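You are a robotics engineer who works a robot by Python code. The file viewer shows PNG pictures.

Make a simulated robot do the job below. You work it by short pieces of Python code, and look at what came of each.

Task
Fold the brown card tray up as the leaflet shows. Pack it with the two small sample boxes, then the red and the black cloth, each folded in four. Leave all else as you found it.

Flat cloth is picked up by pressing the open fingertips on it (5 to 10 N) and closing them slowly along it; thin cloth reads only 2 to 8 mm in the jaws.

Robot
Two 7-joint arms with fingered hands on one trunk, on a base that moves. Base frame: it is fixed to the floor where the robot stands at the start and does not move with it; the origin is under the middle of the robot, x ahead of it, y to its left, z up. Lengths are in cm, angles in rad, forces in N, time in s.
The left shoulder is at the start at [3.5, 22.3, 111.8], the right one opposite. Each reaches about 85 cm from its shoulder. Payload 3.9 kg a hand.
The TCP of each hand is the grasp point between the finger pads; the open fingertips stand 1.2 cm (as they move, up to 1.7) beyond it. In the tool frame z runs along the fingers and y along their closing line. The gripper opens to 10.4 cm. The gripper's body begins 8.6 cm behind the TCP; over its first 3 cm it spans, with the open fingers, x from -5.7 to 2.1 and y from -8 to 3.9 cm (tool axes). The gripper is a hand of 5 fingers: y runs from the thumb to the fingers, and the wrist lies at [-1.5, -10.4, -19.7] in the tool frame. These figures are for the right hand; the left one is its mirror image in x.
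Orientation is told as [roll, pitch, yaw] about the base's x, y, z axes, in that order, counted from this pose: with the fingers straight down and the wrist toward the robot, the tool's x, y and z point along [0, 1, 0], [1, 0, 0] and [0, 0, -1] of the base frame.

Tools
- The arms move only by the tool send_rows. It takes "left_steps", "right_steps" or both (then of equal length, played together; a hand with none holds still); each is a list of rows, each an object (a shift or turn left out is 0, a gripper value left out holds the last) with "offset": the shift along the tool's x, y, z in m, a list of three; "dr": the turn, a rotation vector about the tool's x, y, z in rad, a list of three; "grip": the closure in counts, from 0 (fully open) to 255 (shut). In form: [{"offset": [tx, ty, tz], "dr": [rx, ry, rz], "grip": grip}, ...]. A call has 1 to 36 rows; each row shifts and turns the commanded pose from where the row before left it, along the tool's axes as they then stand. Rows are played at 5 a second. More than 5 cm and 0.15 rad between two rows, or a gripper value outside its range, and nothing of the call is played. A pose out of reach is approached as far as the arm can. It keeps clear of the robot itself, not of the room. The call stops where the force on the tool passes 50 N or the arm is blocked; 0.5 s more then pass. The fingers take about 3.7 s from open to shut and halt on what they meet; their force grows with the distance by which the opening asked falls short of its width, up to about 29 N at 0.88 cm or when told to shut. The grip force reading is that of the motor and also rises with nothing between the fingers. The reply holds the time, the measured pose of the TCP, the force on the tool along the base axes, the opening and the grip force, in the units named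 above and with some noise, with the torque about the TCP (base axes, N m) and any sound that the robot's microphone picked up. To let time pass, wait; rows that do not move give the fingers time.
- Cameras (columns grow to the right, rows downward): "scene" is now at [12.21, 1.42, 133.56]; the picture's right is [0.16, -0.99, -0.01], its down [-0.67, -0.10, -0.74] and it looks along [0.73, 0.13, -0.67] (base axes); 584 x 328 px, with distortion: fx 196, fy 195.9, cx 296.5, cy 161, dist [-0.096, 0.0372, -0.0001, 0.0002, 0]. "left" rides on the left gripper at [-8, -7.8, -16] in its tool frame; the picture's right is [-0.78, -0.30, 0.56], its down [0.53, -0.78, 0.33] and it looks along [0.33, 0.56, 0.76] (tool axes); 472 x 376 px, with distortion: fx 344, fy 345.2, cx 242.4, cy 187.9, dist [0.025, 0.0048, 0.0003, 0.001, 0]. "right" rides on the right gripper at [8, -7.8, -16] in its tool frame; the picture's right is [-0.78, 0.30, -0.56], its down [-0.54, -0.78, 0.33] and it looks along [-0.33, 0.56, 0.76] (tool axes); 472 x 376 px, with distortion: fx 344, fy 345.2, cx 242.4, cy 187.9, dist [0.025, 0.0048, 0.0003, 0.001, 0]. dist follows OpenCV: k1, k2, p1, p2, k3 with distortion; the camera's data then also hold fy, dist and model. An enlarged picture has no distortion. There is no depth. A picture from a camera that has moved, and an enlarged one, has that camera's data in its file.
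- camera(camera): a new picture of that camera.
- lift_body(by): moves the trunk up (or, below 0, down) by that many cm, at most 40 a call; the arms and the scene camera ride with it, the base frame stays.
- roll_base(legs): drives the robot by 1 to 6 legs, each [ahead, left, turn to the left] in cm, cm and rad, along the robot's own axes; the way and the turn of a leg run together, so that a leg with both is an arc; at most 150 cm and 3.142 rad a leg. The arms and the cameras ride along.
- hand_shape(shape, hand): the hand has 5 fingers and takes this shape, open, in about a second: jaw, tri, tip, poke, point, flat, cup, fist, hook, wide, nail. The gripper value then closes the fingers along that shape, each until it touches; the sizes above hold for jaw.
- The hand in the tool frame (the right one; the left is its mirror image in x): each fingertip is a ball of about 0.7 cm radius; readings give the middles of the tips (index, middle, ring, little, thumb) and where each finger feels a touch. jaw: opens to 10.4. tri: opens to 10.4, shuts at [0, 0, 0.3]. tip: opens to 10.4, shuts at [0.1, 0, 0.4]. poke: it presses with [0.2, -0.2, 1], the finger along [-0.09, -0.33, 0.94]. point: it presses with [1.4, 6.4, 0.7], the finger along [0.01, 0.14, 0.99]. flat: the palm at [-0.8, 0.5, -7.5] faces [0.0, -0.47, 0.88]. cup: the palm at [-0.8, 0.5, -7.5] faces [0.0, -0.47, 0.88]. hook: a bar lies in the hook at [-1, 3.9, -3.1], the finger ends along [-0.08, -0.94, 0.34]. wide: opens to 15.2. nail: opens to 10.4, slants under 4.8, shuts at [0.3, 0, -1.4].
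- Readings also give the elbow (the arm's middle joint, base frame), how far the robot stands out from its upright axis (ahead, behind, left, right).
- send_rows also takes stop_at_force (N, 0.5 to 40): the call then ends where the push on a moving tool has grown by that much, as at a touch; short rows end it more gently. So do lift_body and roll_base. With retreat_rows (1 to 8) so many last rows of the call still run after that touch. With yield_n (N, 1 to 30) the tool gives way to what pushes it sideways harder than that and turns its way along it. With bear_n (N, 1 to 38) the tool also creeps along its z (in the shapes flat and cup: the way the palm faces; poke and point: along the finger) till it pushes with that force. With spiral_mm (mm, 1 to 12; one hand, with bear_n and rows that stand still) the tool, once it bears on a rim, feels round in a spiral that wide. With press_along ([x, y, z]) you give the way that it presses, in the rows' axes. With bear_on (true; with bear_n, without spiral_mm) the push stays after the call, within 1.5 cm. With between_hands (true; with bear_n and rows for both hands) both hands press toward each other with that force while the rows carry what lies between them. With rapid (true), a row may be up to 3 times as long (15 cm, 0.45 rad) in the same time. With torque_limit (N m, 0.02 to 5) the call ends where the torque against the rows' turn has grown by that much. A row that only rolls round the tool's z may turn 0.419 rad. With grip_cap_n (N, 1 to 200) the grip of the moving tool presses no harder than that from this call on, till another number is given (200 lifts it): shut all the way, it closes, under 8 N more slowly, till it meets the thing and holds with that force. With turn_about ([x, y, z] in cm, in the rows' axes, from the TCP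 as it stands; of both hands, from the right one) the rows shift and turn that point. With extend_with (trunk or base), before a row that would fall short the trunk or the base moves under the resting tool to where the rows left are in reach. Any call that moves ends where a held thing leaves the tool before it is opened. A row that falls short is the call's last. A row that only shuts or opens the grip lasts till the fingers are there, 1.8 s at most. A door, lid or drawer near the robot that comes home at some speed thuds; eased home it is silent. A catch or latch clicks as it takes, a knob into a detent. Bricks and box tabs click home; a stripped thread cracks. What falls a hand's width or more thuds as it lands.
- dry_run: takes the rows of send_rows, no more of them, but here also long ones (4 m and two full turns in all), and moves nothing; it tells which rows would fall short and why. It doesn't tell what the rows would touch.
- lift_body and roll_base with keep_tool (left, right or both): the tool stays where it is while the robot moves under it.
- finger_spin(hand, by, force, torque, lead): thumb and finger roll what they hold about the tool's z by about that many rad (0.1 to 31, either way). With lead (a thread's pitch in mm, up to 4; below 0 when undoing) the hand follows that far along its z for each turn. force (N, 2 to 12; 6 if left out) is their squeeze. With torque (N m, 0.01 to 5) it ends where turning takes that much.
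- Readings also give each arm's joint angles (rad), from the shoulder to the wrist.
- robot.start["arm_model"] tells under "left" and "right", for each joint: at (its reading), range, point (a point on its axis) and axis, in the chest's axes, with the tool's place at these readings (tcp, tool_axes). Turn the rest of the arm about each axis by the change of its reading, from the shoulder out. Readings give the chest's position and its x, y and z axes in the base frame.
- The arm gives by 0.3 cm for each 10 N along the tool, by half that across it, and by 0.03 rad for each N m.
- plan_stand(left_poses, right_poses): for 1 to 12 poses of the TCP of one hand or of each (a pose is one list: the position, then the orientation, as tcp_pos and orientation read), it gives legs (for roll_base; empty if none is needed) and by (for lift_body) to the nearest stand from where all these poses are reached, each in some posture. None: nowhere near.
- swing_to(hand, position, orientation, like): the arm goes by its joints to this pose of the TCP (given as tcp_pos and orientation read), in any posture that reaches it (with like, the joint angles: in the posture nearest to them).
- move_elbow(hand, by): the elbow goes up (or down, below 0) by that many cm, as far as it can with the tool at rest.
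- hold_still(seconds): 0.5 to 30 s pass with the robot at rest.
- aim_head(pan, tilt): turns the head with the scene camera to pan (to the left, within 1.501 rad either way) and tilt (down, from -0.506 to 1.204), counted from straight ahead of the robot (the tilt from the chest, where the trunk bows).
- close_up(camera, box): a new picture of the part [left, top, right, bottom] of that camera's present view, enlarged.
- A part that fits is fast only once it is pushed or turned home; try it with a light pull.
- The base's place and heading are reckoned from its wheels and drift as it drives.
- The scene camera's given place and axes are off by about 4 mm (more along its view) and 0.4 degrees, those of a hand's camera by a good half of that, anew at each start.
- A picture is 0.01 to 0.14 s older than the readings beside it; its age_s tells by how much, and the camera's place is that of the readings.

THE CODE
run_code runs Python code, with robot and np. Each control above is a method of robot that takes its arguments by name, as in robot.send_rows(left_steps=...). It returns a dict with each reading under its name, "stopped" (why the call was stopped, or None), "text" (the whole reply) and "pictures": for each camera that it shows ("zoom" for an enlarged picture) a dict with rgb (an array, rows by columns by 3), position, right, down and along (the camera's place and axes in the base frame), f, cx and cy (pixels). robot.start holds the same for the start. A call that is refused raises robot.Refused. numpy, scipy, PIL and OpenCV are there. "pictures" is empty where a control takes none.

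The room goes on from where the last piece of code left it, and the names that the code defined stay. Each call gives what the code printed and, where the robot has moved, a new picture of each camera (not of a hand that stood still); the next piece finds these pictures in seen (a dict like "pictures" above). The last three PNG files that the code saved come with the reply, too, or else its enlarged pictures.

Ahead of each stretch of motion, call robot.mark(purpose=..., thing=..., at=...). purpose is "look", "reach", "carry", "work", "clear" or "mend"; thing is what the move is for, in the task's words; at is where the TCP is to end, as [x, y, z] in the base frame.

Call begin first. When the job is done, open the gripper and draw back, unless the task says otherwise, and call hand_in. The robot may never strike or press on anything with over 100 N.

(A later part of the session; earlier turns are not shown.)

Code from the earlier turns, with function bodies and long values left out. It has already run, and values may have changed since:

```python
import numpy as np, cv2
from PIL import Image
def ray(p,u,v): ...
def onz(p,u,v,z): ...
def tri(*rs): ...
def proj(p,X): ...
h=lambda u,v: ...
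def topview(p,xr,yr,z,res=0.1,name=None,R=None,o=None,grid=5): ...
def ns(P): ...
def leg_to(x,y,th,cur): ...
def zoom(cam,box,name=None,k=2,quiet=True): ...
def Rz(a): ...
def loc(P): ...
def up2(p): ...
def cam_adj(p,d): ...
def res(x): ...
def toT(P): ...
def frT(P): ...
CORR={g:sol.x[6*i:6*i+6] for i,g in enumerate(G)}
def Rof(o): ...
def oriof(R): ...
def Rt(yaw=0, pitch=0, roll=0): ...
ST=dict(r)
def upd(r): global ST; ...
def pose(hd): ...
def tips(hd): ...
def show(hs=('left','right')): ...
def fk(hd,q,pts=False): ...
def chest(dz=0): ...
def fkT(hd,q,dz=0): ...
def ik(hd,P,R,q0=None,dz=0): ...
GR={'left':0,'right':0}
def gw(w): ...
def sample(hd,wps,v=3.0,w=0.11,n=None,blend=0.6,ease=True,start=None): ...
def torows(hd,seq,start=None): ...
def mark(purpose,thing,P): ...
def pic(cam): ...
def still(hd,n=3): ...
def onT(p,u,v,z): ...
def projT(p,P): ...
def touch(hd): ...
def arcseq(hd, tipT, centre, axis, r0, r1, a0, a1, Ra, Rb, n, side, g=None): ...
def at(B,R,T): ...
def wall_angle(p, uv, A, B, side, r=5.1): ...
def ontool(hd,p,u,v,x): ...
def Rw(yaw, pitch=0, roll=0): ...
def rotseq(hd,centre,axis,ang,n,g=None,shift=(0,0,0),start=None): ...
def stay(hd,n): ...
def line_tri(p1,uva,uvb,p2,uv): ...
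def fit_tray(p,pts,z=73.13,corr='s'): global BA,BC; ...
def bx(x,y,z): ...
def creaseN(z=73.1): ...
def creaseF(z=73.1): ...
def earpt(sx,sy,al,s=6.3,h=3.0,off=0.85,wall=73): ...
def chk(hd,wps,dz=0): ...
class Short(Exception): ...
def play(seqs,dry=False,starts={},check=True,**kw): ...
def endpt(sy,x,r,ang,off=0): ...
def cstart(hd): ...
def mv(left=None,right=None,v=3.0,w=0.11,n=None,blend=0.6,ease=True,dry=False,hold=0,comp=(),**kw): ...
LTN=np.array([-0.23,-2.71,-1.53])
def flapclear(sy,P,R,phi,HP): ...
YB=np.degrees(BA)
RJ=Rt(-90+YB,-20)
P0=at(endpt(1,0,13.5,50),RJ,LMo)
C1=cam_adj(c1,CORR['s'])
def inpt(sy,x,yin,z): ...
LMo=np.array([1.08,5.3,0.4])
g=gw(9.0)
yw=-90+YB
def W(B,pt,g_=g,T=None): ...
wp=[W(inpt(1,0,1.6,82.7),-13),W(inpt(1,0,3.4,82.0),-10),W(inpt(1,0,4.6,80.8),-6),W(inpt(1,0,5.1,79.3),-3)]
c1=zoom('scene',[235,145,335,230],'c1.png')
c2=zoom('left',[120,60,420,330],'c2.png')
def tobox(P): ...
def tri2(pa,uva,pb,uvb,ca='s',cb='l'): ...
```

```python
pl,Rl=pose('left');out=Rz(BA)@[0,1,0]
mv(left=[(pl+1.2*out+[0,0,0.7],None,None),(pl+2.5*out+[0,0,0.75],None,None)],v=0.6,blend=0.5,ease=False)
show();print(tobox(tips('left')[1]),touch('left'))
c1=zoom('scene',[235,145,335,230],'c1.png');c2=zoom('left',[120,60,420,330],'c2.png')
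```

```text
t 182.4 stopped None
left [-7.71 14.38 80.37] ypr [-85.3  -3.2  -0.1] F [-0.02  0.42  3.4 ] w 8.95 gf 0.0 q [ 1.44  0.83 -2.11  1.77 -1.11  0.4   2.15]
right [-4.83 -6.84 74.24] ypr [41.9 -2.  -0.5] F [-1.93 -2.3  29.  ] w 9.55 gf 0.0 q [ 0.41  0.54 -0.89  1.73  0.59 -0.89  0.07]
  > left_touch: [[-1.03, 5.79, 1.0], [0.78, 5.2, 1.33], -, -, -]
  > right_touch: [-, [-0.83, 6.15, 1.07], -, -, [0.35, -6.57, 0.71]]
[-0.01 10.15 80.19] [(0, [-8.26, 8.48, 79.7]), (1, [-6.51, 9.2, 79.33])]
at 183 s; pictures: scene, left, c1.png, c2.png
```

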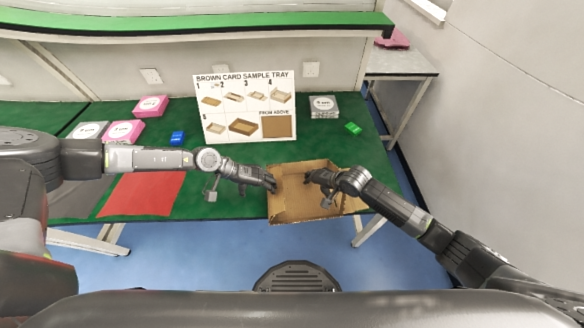

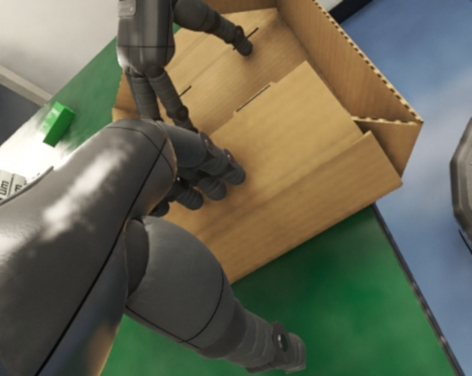

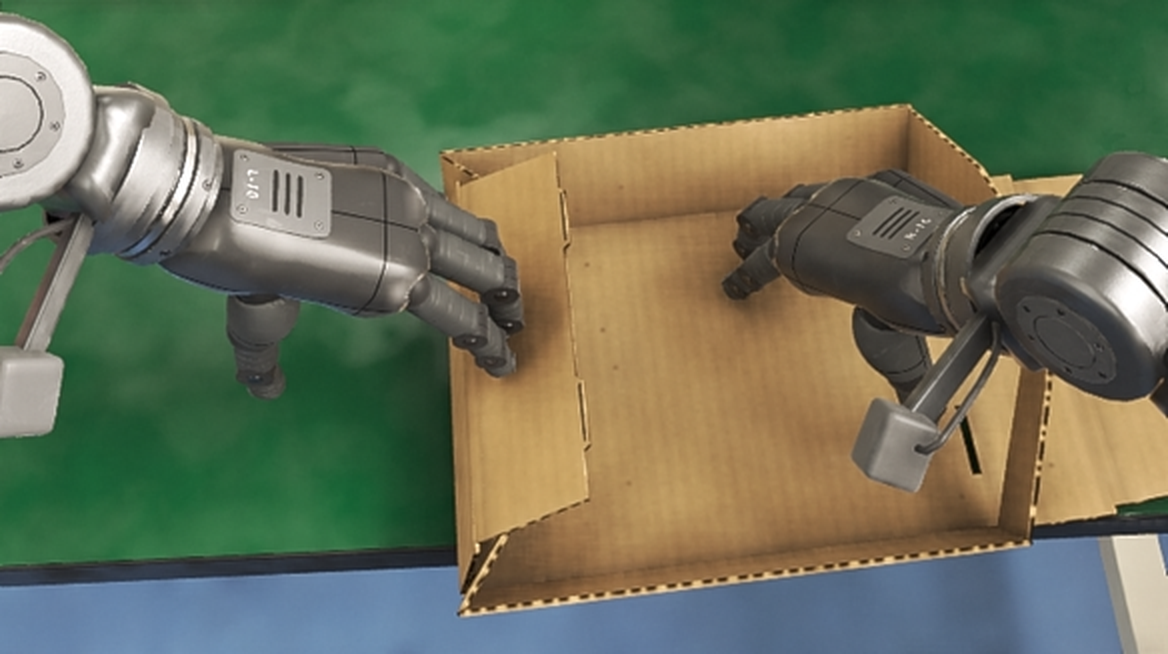

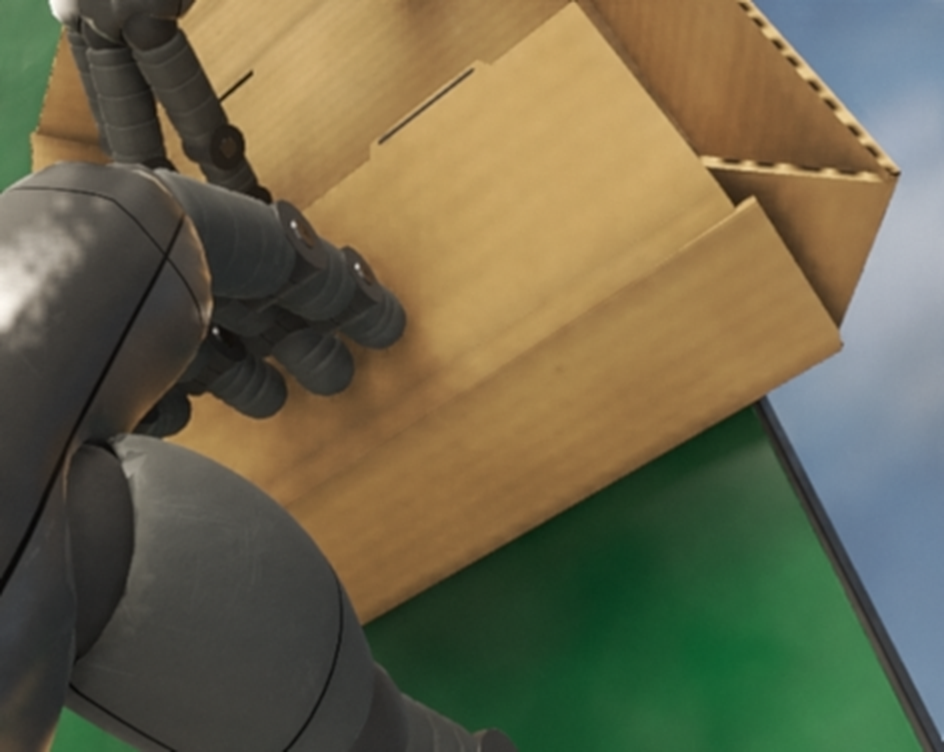

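```python
print('outer top',tri2(c1,(477,553),c2,(753,197)))
print('inner corner',tri2(c1,(590,498),c2,(576,1)))
print('tab',tri2(c1,(591,443),c2,(477,62)))
print([tobox(x).round(2) for x in tips('left')])
for n_,uv in[('DIP',(363,277)),('PIP',(303,237))]: print(n_,ontool('left',c2,*uv,-1.3))
```

```text
outer top (array([-9.97, 11.64, 78.56]), 0.07)
inner corner (array([-9.24,  6.52, 81.26]), 0.11)
tab (array([-6.76,  6.23, 81.37]), 0.07)
[array([-1.73,  9.96, 80.29]), array([-0.01, 10.15, 80.19]), array([ 1.66, 10.03, 80.67]), array([ 3.1 , 10.32, 82.26]), array([-1.06, 20.63, 79.8 ])]
DIP [-1.3   5.68 -0.69]
PIP [-1.3   5.65 -2.81]
at 183 s; pictures: none, as the robot has not moved
```

```python
def mvb(hd,deltas,**kw):
    p,R=pose(hd);return mv(**{hd:[(p+Rz(BA)@np.array(d,float),None,None) for d in deltas]},**kw)
mvb('left',[(0,-2.6,1.1)],v=0.7,ease=False)
show(['left']);print([tobox(x).round(2) for x in tips('left')[:2]],[tobox(x[1]).round(2) for x in touch('left')])
c1=zoom('scene',[235,145,335,230],'c1.png');c2=zoom('left',[120,60,420,330],'c2.png')
```

```text
t 186.5 stopped None
left [-7.6  11.99 81.29] ypr [-85.2  -2.9  -0.2] F [-0.38  1.68  1.5 ] w 8.91 gf 0.0 q [ 1.5   0.76 -2.16  1.78 -1.16  0.36  2.28]
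  > left_touch: [-, [0.82, 5.43, 1.19], -, -, -]
  > right_touch: [-, [-0.83, 6.19, 1.29], -, -, [0.37, -6.59, 0.72]]
[array([-1.71,  7.79, 81.22]), array([-0.08,  7.56, 81.26])] [array([-0.33,  7.46, 80.38])]
at 187 s; pictures: scene, left, c1.png, c2.png
```

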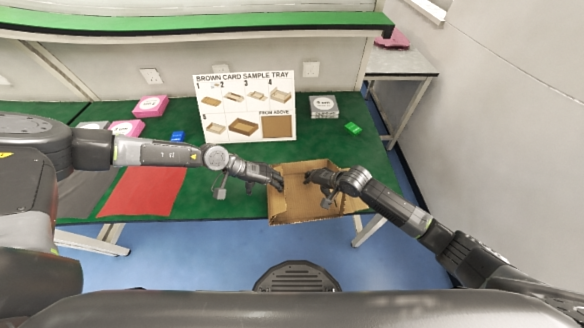

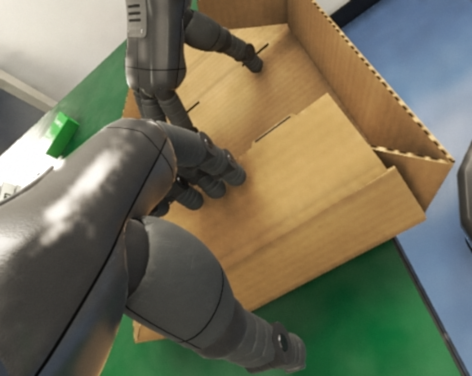

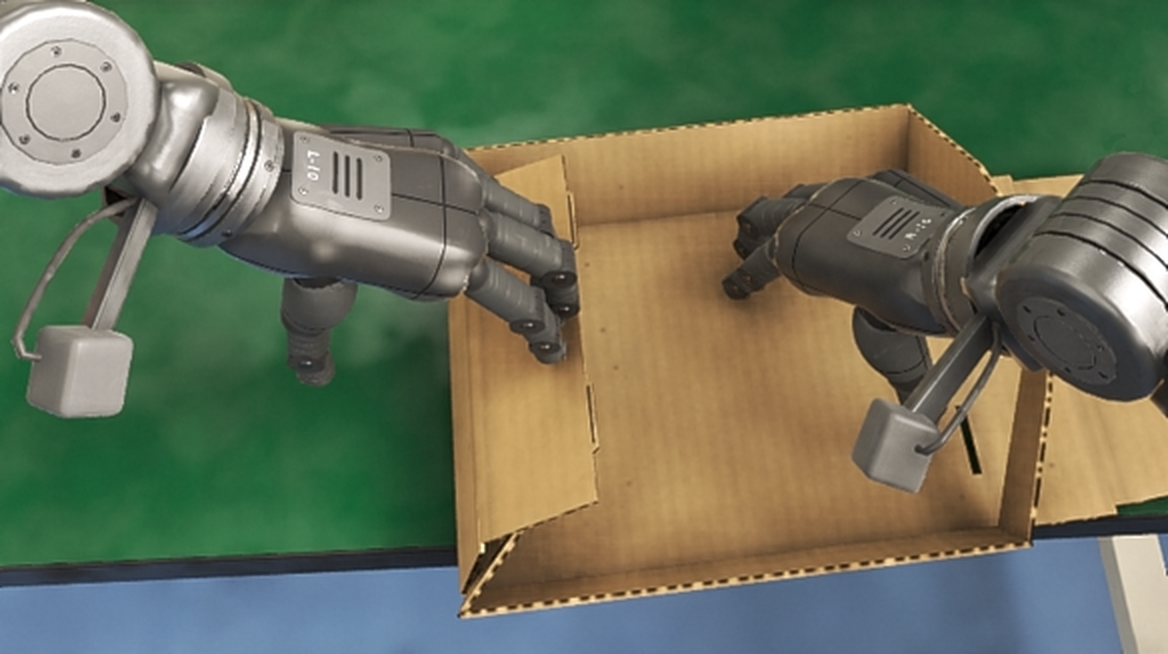

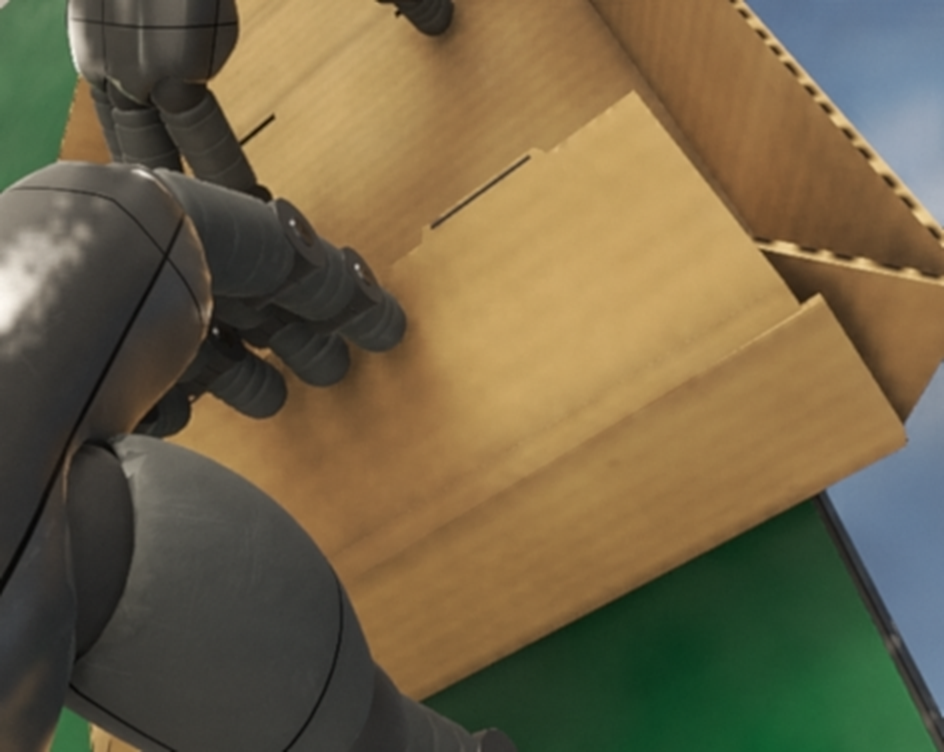

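```python
print('outer top',tri2(c1,(481,554),c2,(821,294)))
E=tri2(c1,(598,500),c2,(634,91));print('inner corner',E)
B=tobox(tips('left')[1]);tg=np.array([B[0],E[0][1]-0.3,E[0][2]+0.45]);print(B,tg)
mvb('left',[tg-B],v=0.5,ease=False)
show(['left']);print([tobox(x).round(2) for x in tips('left')[:2]],[tobox(x[1]).round(2) for x in touch('left')])
c1=zoom('scene',[235,145,335,230],'c1.png');c2=zoom('left',[120,60,420,330],'c2.png')
```

```text
outer top (array([-10.01,  11.48,  78.58]), 0.05)
inner corner (array([-9.22,  6.21, 80.95]), 0.1)
[-0.08  7.56 81.26] [-0.08  5.91 81.4 ]
t 191.2 stopped None
left [-7.33 10.38 81.37] ypr [-85.3  -2.8  -0.2] F [-0.22  0.06 -0.5 ] w 8.84 gf 0.2 q [ 1.52  0.71 -2.18  1.78 -1.17  0.34  2.33]
  > right_touch: [-, [-0.79, 6.21, 1.09], -, -, [0.33, -6.56, 0.64]]
[array([-1.58,  6.17, 81.29]), array([ 0.05,  5.94, 81.33])] []
at 192 s; pictures: scene, left, c1.png, c2.png
```

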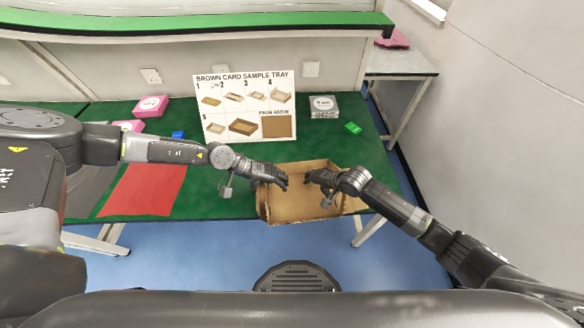

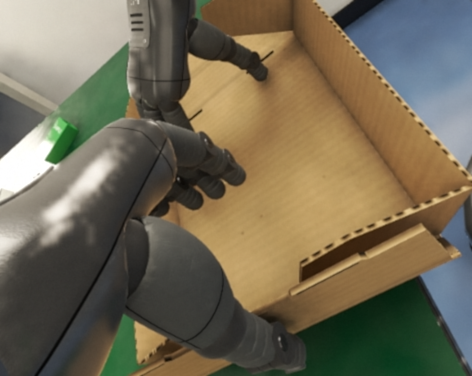

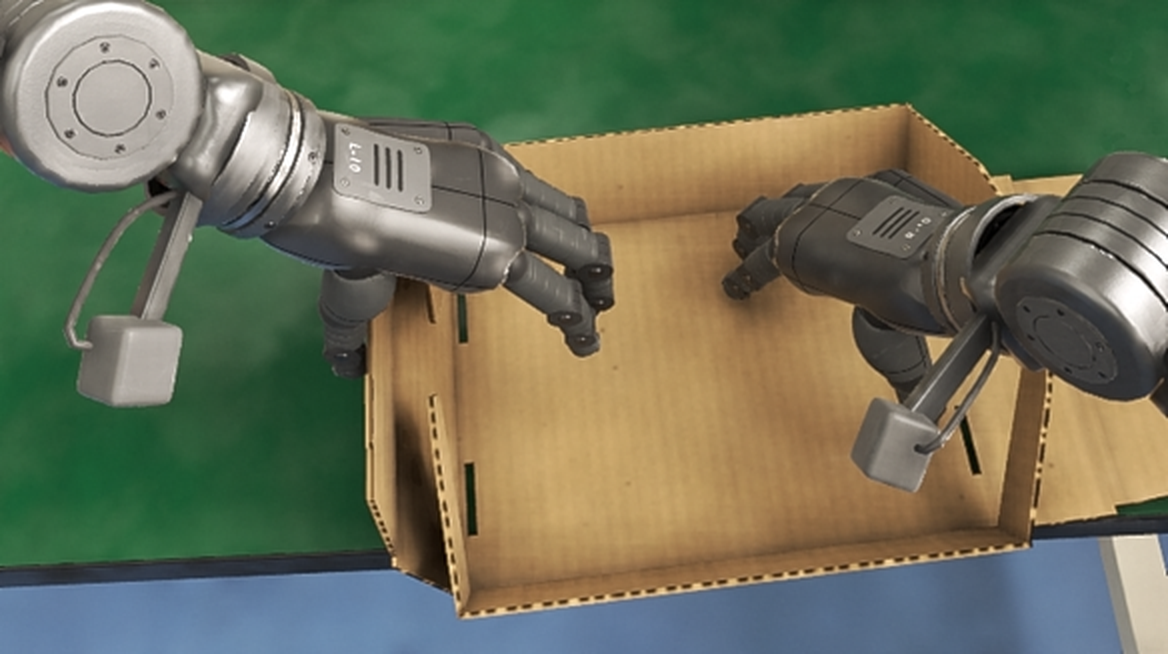

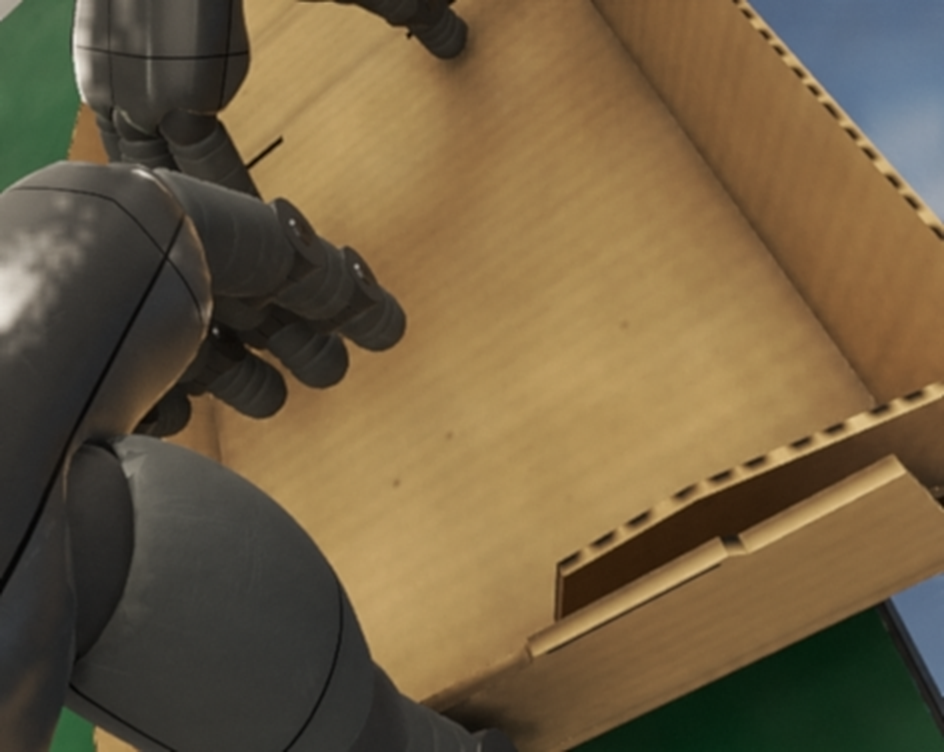

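```python
def jf(w): return np.array([1.05,w/2+0.68,0.42])
def jt(w): return np.array([0,-(w/2+0.85),0.3])
def WL(sy,F,pt=None,s=6.3,T=None,x=0):
    # middle fingertip at F=(y_in,z); thumb at T or by pitch and spacing
    if T is not None:
        d=np.array(F)-np.array(T);s=np.hypot(*d);pt=-np.degrees(np.arctan2(d[1]+0.12,d[0]))
    w=s-1.53;R=Rt(-90*sy+np.degrees(BA),pt);tp=jf(w)*[sy,1,1]
    return (at(inpt(sy,x,*F),R,tp),R,gw(w))
RS=Rt(YB+12,16);RMo=np.array([-1.06,5.82,0.35]);RTo=np.array([0,-5.93,0.2])
PS=at(bx(-12.9,-5.5,77.4),RS,RTo)
print(tobox(PS+RS@RMo),tobox(PS))
mark('mend','brown card tray (hold the near wall upright)',PS)
pl,Rl=pose('left');pr,Rr=pose('right')
mv(left=[(pl+[0,0.3,4.6],None,None),WL(1,(-3.5,86),-15,7.5),WL(1,(-4.8,85),-20),WL(1,(-4.8,82.3),-20)],
   right=[(pr+[0,0,5],Rt(36,6),None),(PS+[0,0,4.2],RS,None),(PS+[0,0,0.9],RS,None)],v=3,blend=0.4,comp=['right'])
mv(right=[(PS-[0,0,1.0],None,None)],v=0.4,ease=False,stop_at_force=10)
show();print([tobox(x).round(2) for x in tips('right')],touch('right'))
c1=zoom('scene',[235,145,335,230],'c1.png')
```

```text
[-1.67 -4.2  74.02] [-7.27 -4.3  75.96]
t 197.2 stopped stopped in row 5 (right hand): the force on the tool changed by as much as was asked; the commanded pose now lies on the row's line, as far along as the tool got
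left [-8.18 19.61 81.68] ypr [-85.4 -19.9  -0.2] F [ 0.14  0.01 -0.6 ] w 4.75 gf 0.2 q [ 1.09  1.08 -1.72  1.68 -0.59  0.62  1.42]
right [-12.52  -5.93  76.31] ypr [16.4 17.9 -0.7] F [-0.79  0.17  4.6 ] w 9.9 gf 0.1 q [ 0.39  0.41 -0.91  1.92  0.35 -1.54  0.64]
  > right_touch: [-, [-0.72, 6.3, 1.11], -, -, [-0.1, -5.36, 0.23]]
  > stopped in row 5 (right hand): the force on the tool changed by as much as was asked; the commanded pose now lies on the row's line, as far along as the tool got
[array([-2.15, -2.8 , 74.29]), array([-1.77, -4.41, 74.15]), array([-1.32, -6.08, 74.44]), array([-0.77, -7.54, 76.47]), array([-13.12,  -5.69,  78.  ])] [(1, [-6.89, -5.03, 73.33]), (4, [-17.45, -7.48, 77.74])]
at 197 s; pictures: scene, right, left, c1.png
```

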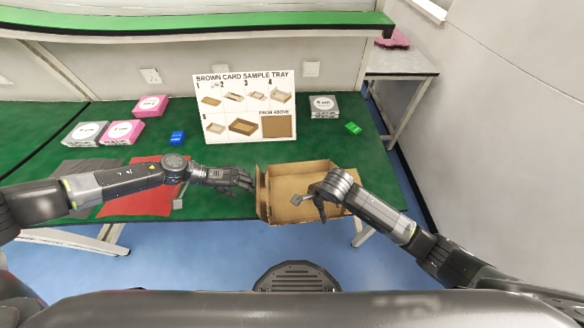

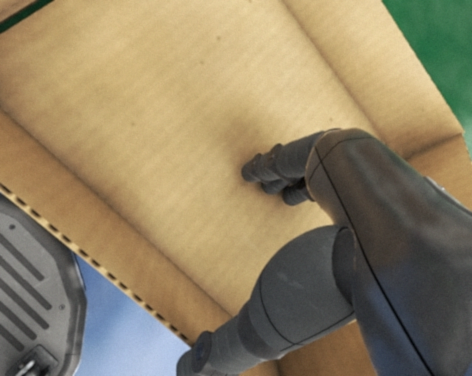

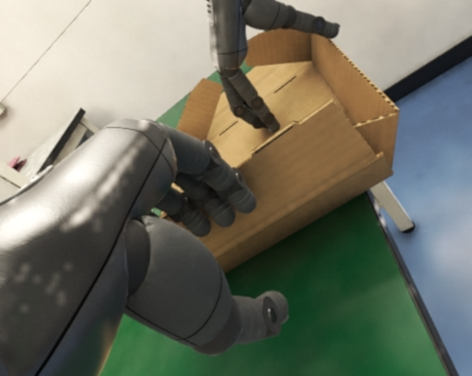

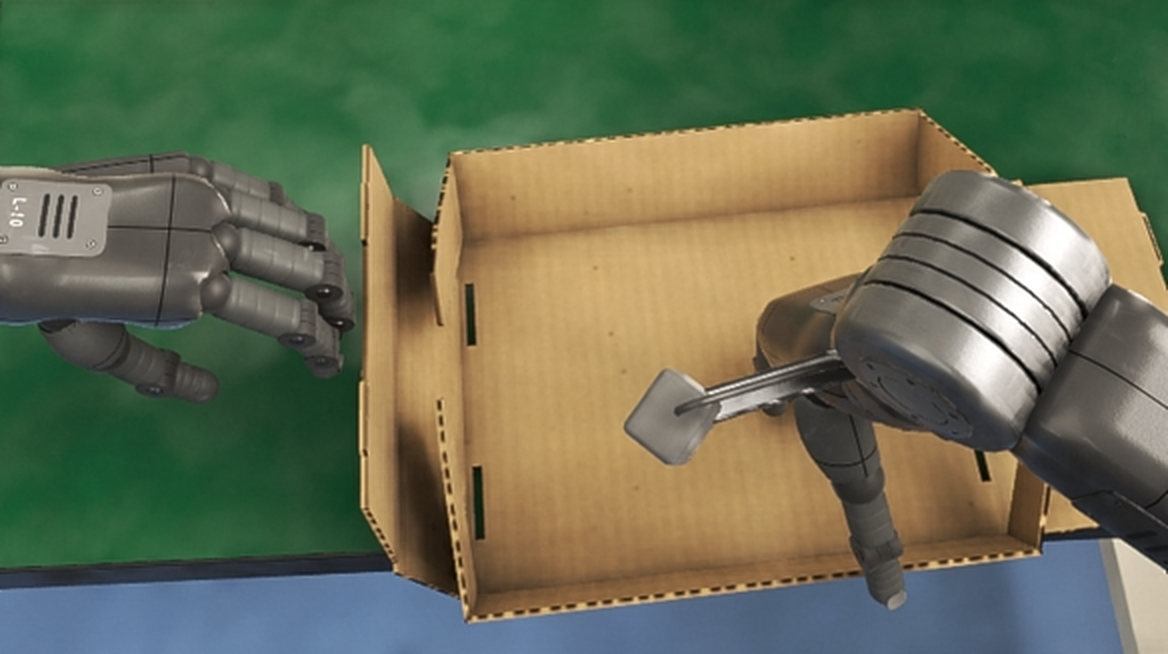

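```python
fit_tray(c1,dict(sNL1=(477,466),sNL2=(480,538),sFL1=(469,284),sFL2=(472,346),sNR2=(986,481)))
pr,Rr=pose('right');RS=Rt(YB+12,11);Fm=pr+Rr@np.array(ST['right_fingertips'][1])
tipm=np.array(ST['right_fingertips'][1])
mv(right=[(at(Fm+[-0.45,0,0.3],Rr,tipm),Rr,None),(at(Fm+[-0.45,0,-0.15],RS,tipm),RS,None)],n=5,blend=0.3)
upd(robot.send_rows(right_steps=still('right',3),bear_n=22,bear_on=True,press_along=[float(x) for x in RS.T@[0,0,-1]]))
show(['right']);print([tobox(x).round(2) for x in tips('right')],[(i,tobox(x).round(2)) for i,x in touch('right')])
c1=zoom('scene',[235,145,335,230],'c1.png');pR=pic('right');Image.fromarray(pR['rgb']).save('pr.png')
```

```text
tray [-5.6  -1.14] 4.2 res 0.05
t 200.1 stopped None
right [-12.95  -5.89  75.38] ypr [16.4  9.1  0.2] F [-0.39 -0.59 19.1 ] w 9.7 gf 0.0 q [ 0.29  0.48 -0.92  1.99  0.21 -1.36  0.68]
  > right_touch: [-, [-0.92, 6.04, 1.09], -, -, [-0.03, -5.07, -1.56]]
[array([-2.1 , -2.38, 74.24]), array([-1.85, -4.07, 74.11]), array([-1.28, -5.66, 74.36]), array([-1.02, -7.22, 76.38]), array([-13.55,  -5.45,  76.25])] [(1, array([-1.83, -3.86, 73.34])), (4, array([-12.32,  -5.24,  77.72]))]
at 200 s; pictures: scene, right, c1.png, pr.png
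```

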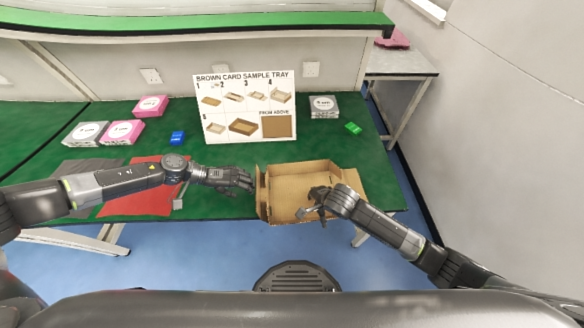

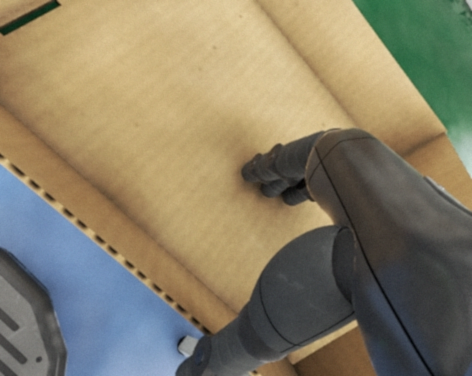

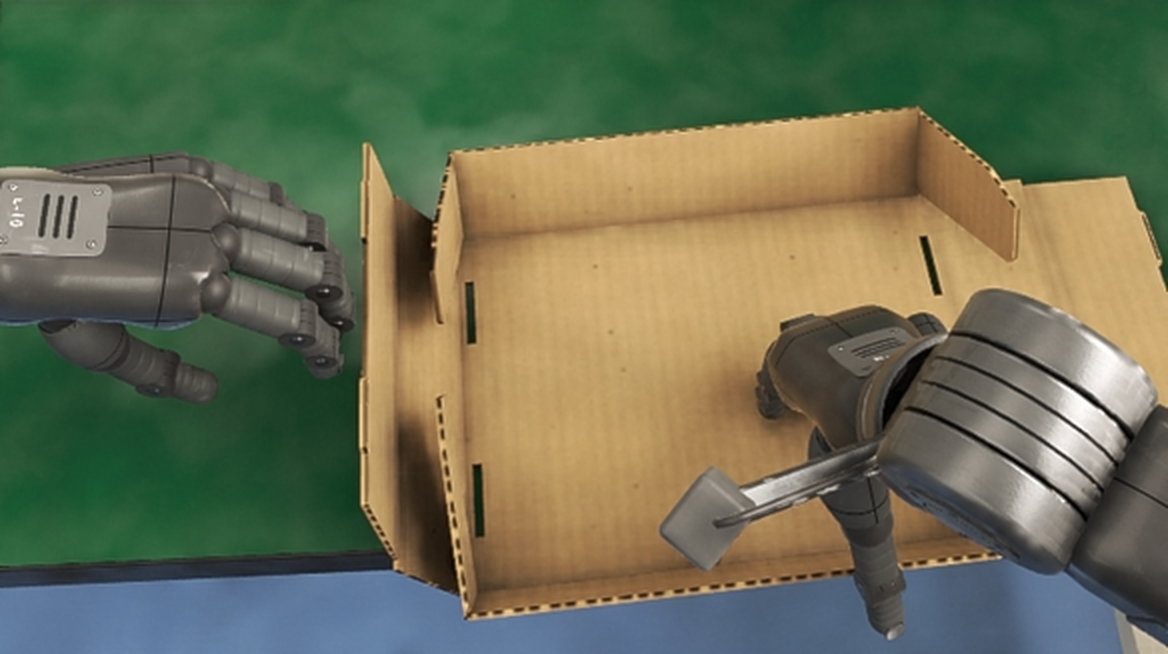

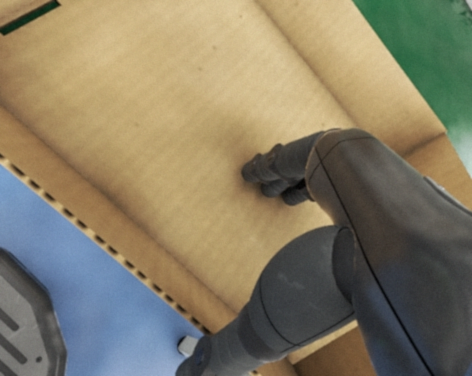

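```python
pr,Rr=pose('right')
mark('work','brown card tray (hold the near wall upright)',pr+Rr@[0,1.25,0])
mv(right=[(pr+Rr@[0,1.15,0],None,gw(7.8))],n=6,ease=False,hold=2,bear_n=22,bear_on=True,press_along=[float(x) for x in Rr.T@[0,0,-1]])
show(['right']);print([tobox(x).round(2) for x in tips('right')],[(i,tobox(x).round(2)) for i,x in touch('right')])
c1=zoom('scene',[235,145,335,230],'c1.png');c2=zoom('left',[170,30,440,270],'c2.png')
```

```text
t 202.4 stopped None
right [-11.95  -5.56  74.94] ypr [16.4  9.6  0.8] F [-0.3  -0.94 16.7 ] w 4.73 gf 1.8 q [ 0.31  0.46 -0.92  1.94  0.23 -1.35  0.67]
  > right_touch: [[0.94, 3.28, 1.09], [-1.08, 2.94, 1.12], -, -, [-0.12, -2.54, 0.22]]
[array([-3.8 , -2.67, 74.1 ]), array([-3.61, -4.43, 74.14]), array([-3.21, -5.92, 74.41]), array([-2.36, -7.44, 75.58]), array([-9.78, -4.6 , 75.15])] [(0, array([-3.88, -2.36, 73.33])), (1, array([-3.79, -4.41, 73.33])), (4, array([-9.12, -4.59, 75.15]))]
at 203 s; pictures: scene, right, c1.png, c2.png
```

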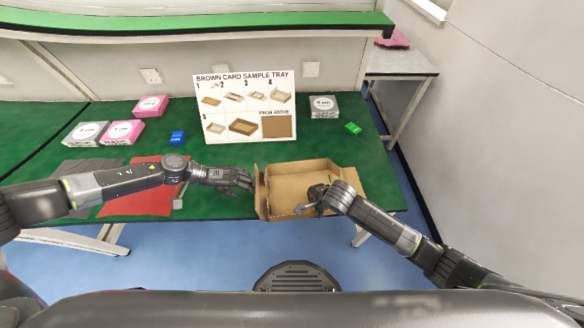

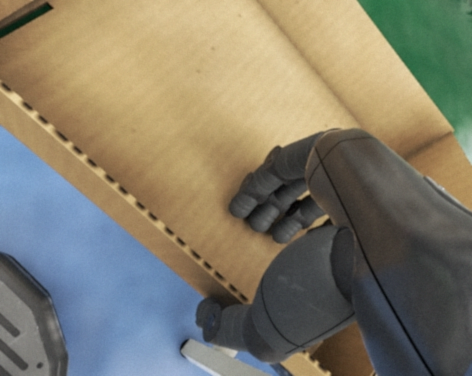

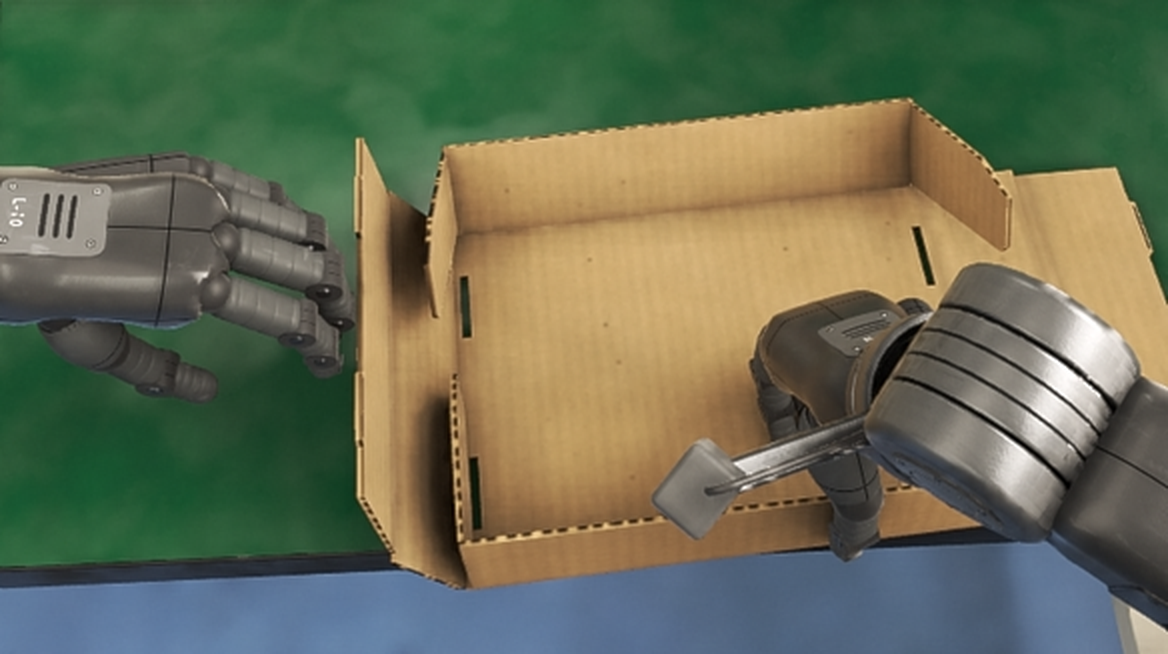

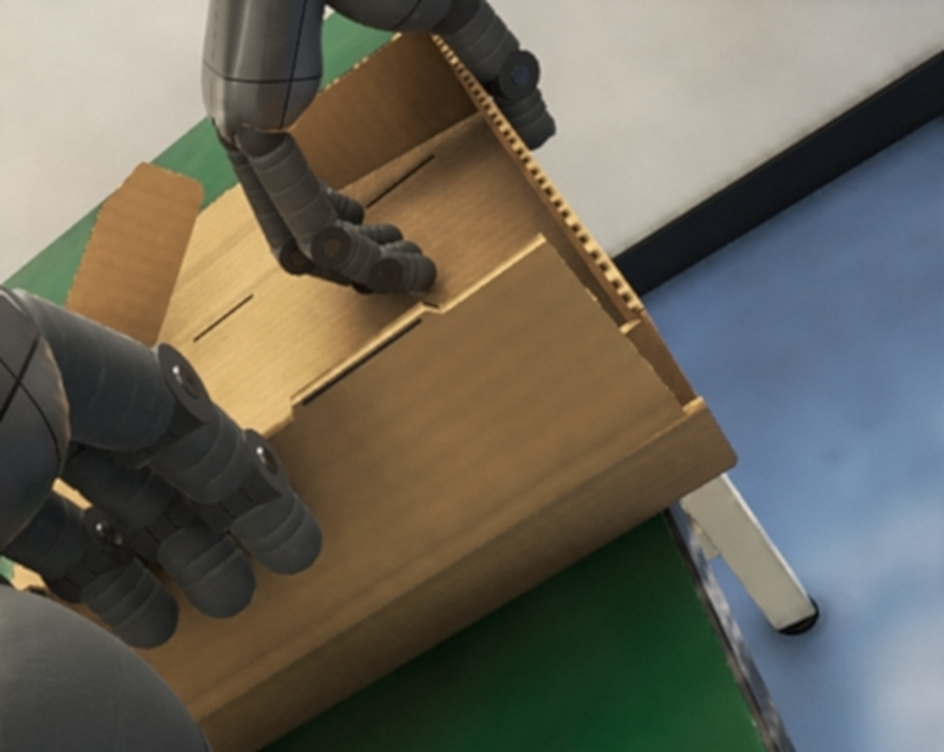

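```python
fit_tray(c1,dict(sNL1=(474,457),sNL2=(477,529),sFL1=(464,276),sFL2=(467,338),sFR1=(916,226),sFR2=(931,285)))
print(wall_angle(cam_adj(c1,CORR['s']),(560,530),*creaseN(73.05),[-1,0,0]))
mark('work','brown card tray (left inner wall)',WL(1,(4.5,79.8),-16)[0])
mv(left=[WL(1,(-1.2,82.7),-20)],v=1.5,blend=0.3)
mv(left=[WL(1,(0.3,82.8),-20),WL(1,(1.75,82.6),-18),WL(1,(3.5,81.45),-16),WL(1,(4.4,79.9),-16)],v=0.55,blend=0.8,ease=False,stop_at_force=14)
show();print([tobox(x).round(2) for x in tips('left')],[(i,tobox(x).round(2)) for i,x in touch('left')])
c1=zoom('scene',[235,145,335,230],'c1.png');c2=zoom('left',[150,60,450,330],'c2.png')
```

```text
tray [-5.01 -0.9 ] 4.82 res 0.05
[(94.6, [-15.13, 6.43, 78.13]), (-137.1, [-11.84, 6.98, 69.58])]
t 208.1 stopped None
left [-7.   10.36 79.65] ypr [-85.6 -16.2   0.1] F [-1.42  1.27  4.5 ] w 4.95 gf 0.1 q [ 1.2   0.83 -1.88  1.67 -0.74  0.4   1.68]
right [-11.91  -5.54  74.93] ypr [16.5  9.4  0.8] F [ 0.38 -0.47 21.6 ] w 4.95 gf 0.8 q [ 0.31  0.45 -0.92  1.94  0.23 -1.34  0.67]
  > left_touch: [-, [0.9, 2.8, 1.08], -, -, -]
  > right_touch: [[0.86, 3.25, 1.09], [-1.09, 2.9, 1.12], -, -, [-0.14, -3.27, -2.97]]
[array([-1.7 ,  7.92, 80.3 ]), array([ 0.13,  8.5 , 80.18]), array([ 1.66,  8.32, 80.55]), array([ 3.29,  8.54, 81.81]), array([-1.06, 14.37, 78.5 ])] [(1, array([-0.15,  8.4 , 79.4 ]))]
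at 208 s; pictures: scene, left, c1.png, c2.png
```

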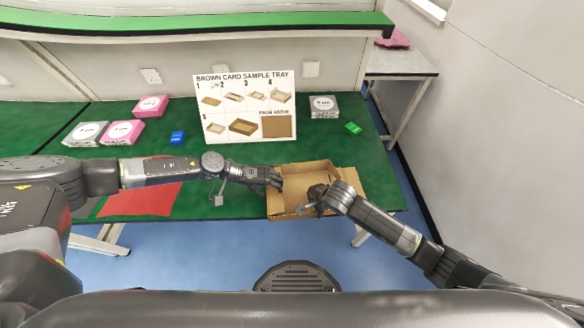

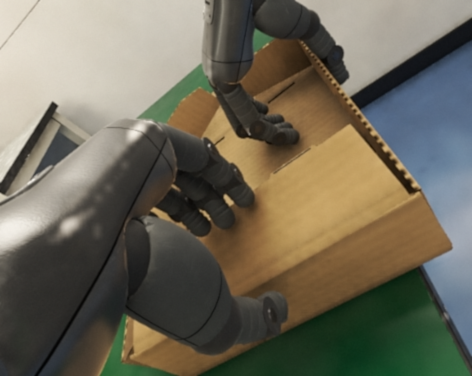

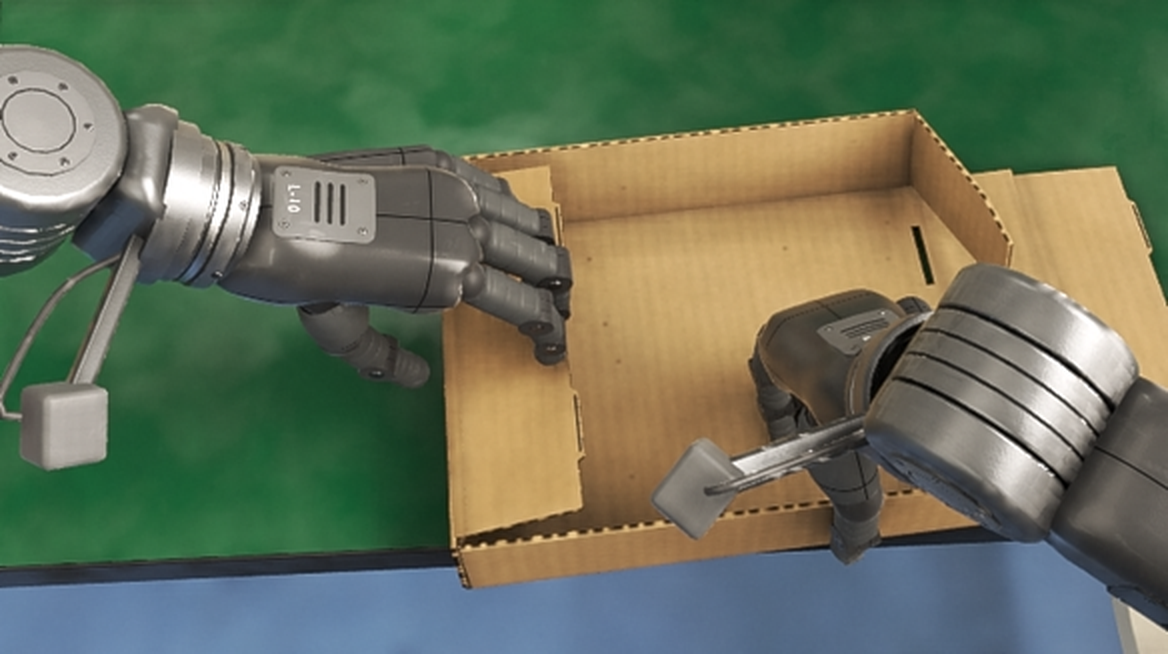

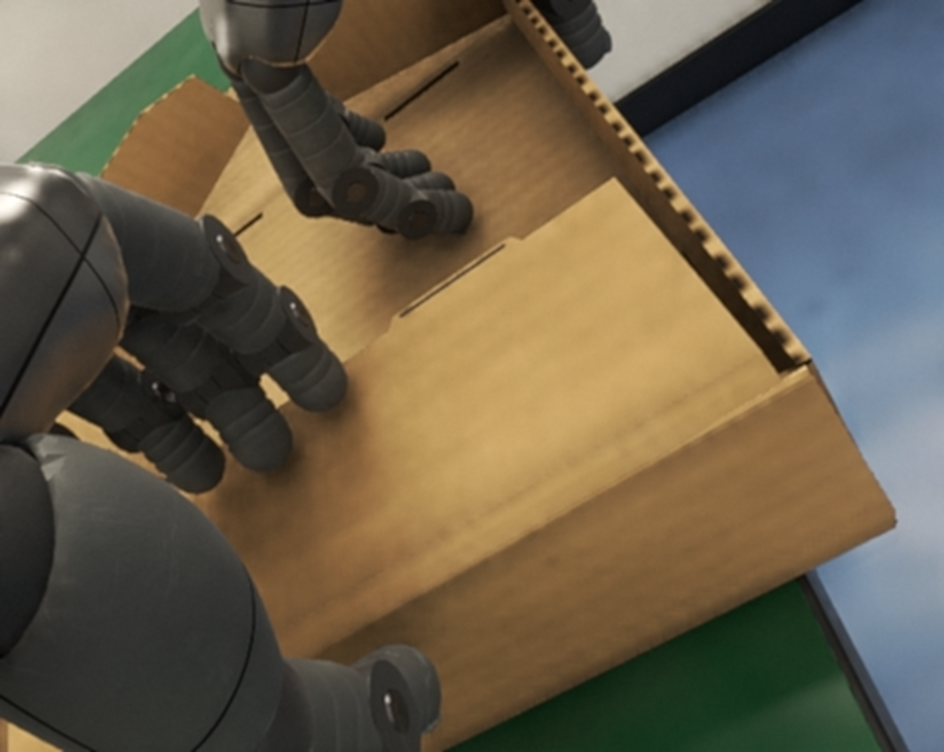

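```python
print('outer top',tri2(c1,(455,549),c2,(808,365)),'inner',tri2(c1,(583,506),c2,(615,177)))
wp=[WL(1,(4.5,78.3),T=(-1.05,77.0)),WL(1,(4.25,77.2),T=(-1.0,76.5)),WL(1,(3.7,76.2),T=(-1.0,76.0))]
mv(left=wp,v=0.45,blend=0.8,ease=False,stop_at_force=18)
show();print([tobox(x).round(2) for x in tips('left')],[(i,tobox(x).round(2)) for i,x in touch('left')])
c1=zoom('scene',[235,145,335,230],'c1.png');c2=zoom('left',[150,60,450,330],'c2.png')
```

```text
outer top (array([-10.01,  12.76,  78.69]), 0.07) inner (array([-9.23,  7.05, 79.69]), 0.1)
t 210.1 stopped stopped in row 7 (left hand): the force on the tool changed by as much as was asked; the commanded pose now lies on the row's line, as far along as the tool got
left [-6.84 10.07 78.69] ypr [-85.  -12.8   0.3] F [-1.75  7.34  5.6 ] w 3.23 gf 22.4 q [ 1.27  0.78 -1.98  1.66 -0.8   0.34  1.78]
right [-11.89  -5.52  74.93] ypr [16.4  9.3  0.7] F [ 0.21 -1.26 21.3 ] w 4.95 gf 0.4 q [ 0.31  0.46 -0.92  1.94  0.23 -1.34  0.67]
  > left_touch: [[-1.06, 2.29, 1.1], [0.88, 2.1, 0.96], -, -, [-0.11, -1.91, 0.37]]
  > right_touch: [[0.87, 3.2, 1.1], [-0.97, 2.9, 1.08], -, -, [-0.14, -3.28, -2.99]]
  > stopped in row 7 (left hand): the force on the tool changed by as much as was asked; the commanded pose now lies on the row's line, as far along as the tool got
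[array([-1.48,  8.84, 78.91]), array([ 0.13,  8.83, 78.93]), array([ 1.78,  9.08, 79.2 ]), array([ 3.33,  9.12, 80.39]), array([-0.97, 13.37, 77.9 ])] [(0, array([-1.95,  8.61, 78.12])), (1, array([-0.  ,  8.84, 78.22])), (4, array([-1.01, 12.87, 77.91]))]
at 210 s; pictures: scene, left, c1.png, c2.png
```

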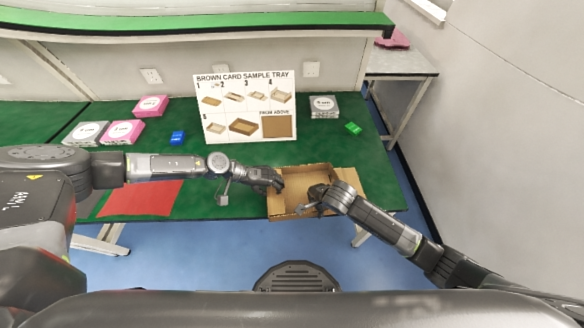

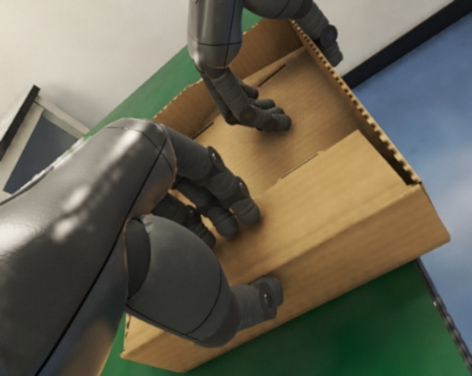

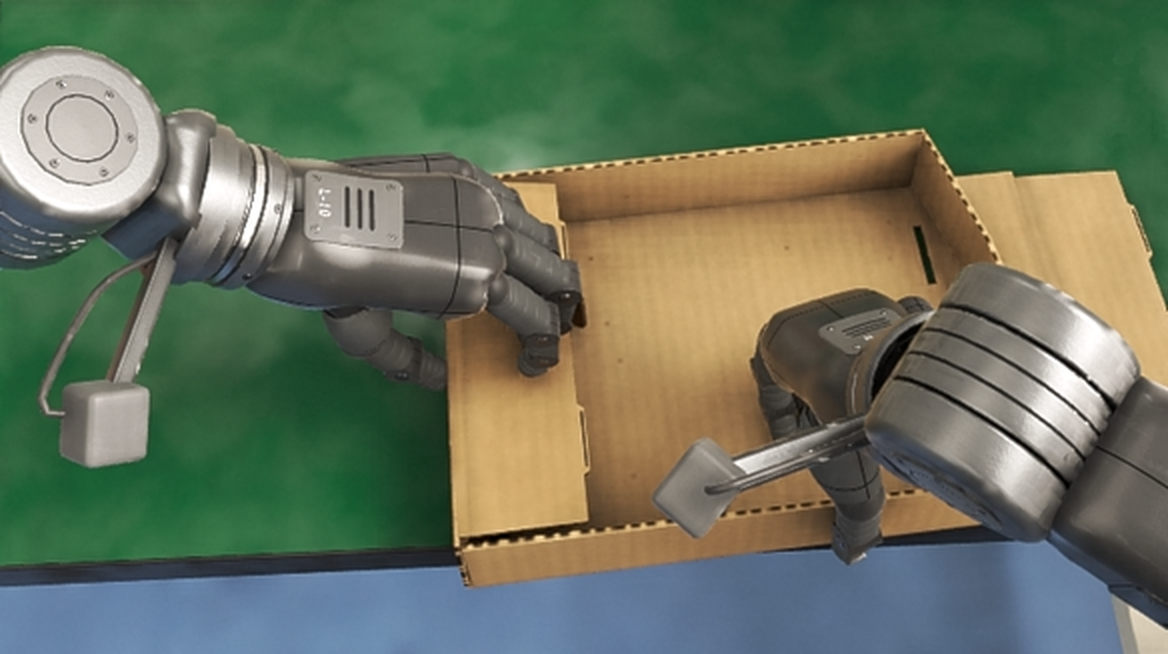

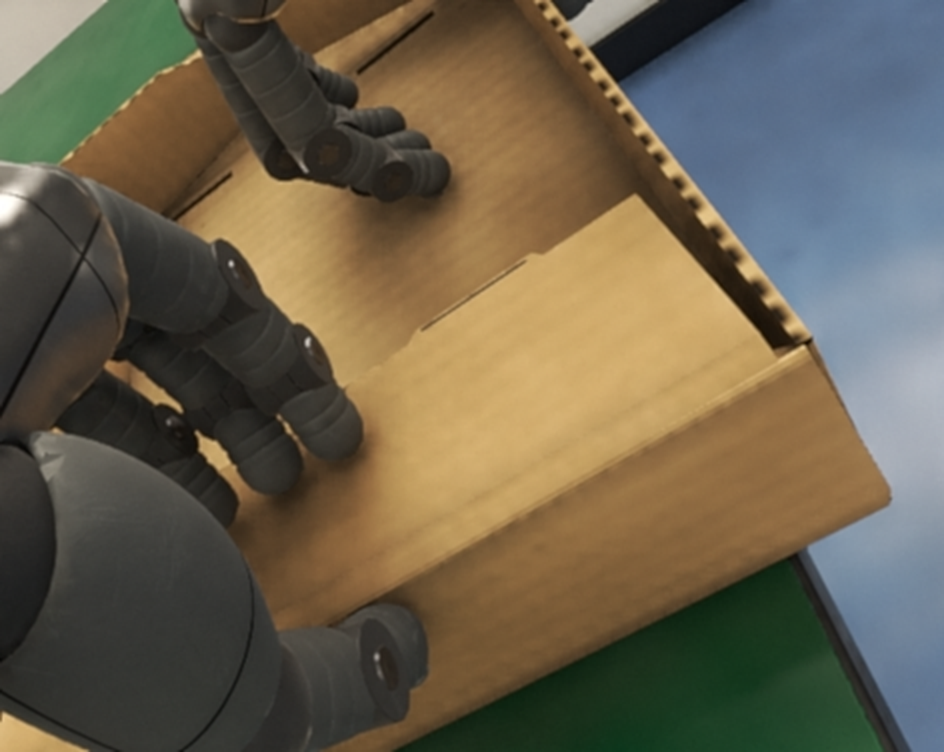

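```python
c0=zoom('scene',[262,160,302,200],'c0.png')
mark('mend','brown card tray (left inner wall)',WL(1,(4.2,79.6),-14,6.8)[0])
mv(left=[WL(1,(4.2,79.6),-14,6.8)],n=4,ease=False,hold=2)
show();print([tobox(x).round(2) for x in tips('left')],[(i,tobox(x).round(2)) for i,x in touch('left')])
c1=zoom('scene',[235,145,335,230],'c1.png');c2=zoom('left',[150,60,450,330],'c2.png')
```

```text
t 211.8 stopped None
left [-7.01 10.59 79.1 ] ypr [-85.3 -13.6   0.1] F [-0.13 -0.15  2.2 ] w 5.37 gf 0.1 q [ 1.25  0.81 -1.95  1.67 -0.78  0.36  1.75]
right [-11.88  -5.54  74.93] ypr [16.5  9.4  0.8] F [-0.04 -0.5  21.9 ] w 4.95 gf 0.6 q [ 0.31  0.45 -0.92  1.94  0.23 -1.34  0.67]
  > left_touch: [-, [0.9, 3.42, 1.19], -, -, -]
  > right_touch: [[0.9, 3.21, 1.07], [-1.11, 2.93, 1.11], -, -, [-0.14, -3.24, -3.02]]
[array([-1.7 ,  8.23, 79.56]), array([ 0.06,  8.17, 79.5 ]), array([ 1.71,  8.26, 79.84]), array([ 3.26,  8.42, 81.19]), array([-1.02, 14.92, 77.97])] [(1, array([-0.13,  8.01, 78.75]))]
at 212 s; pictures: scene, left, c0.png, c1.png, c2.png
```

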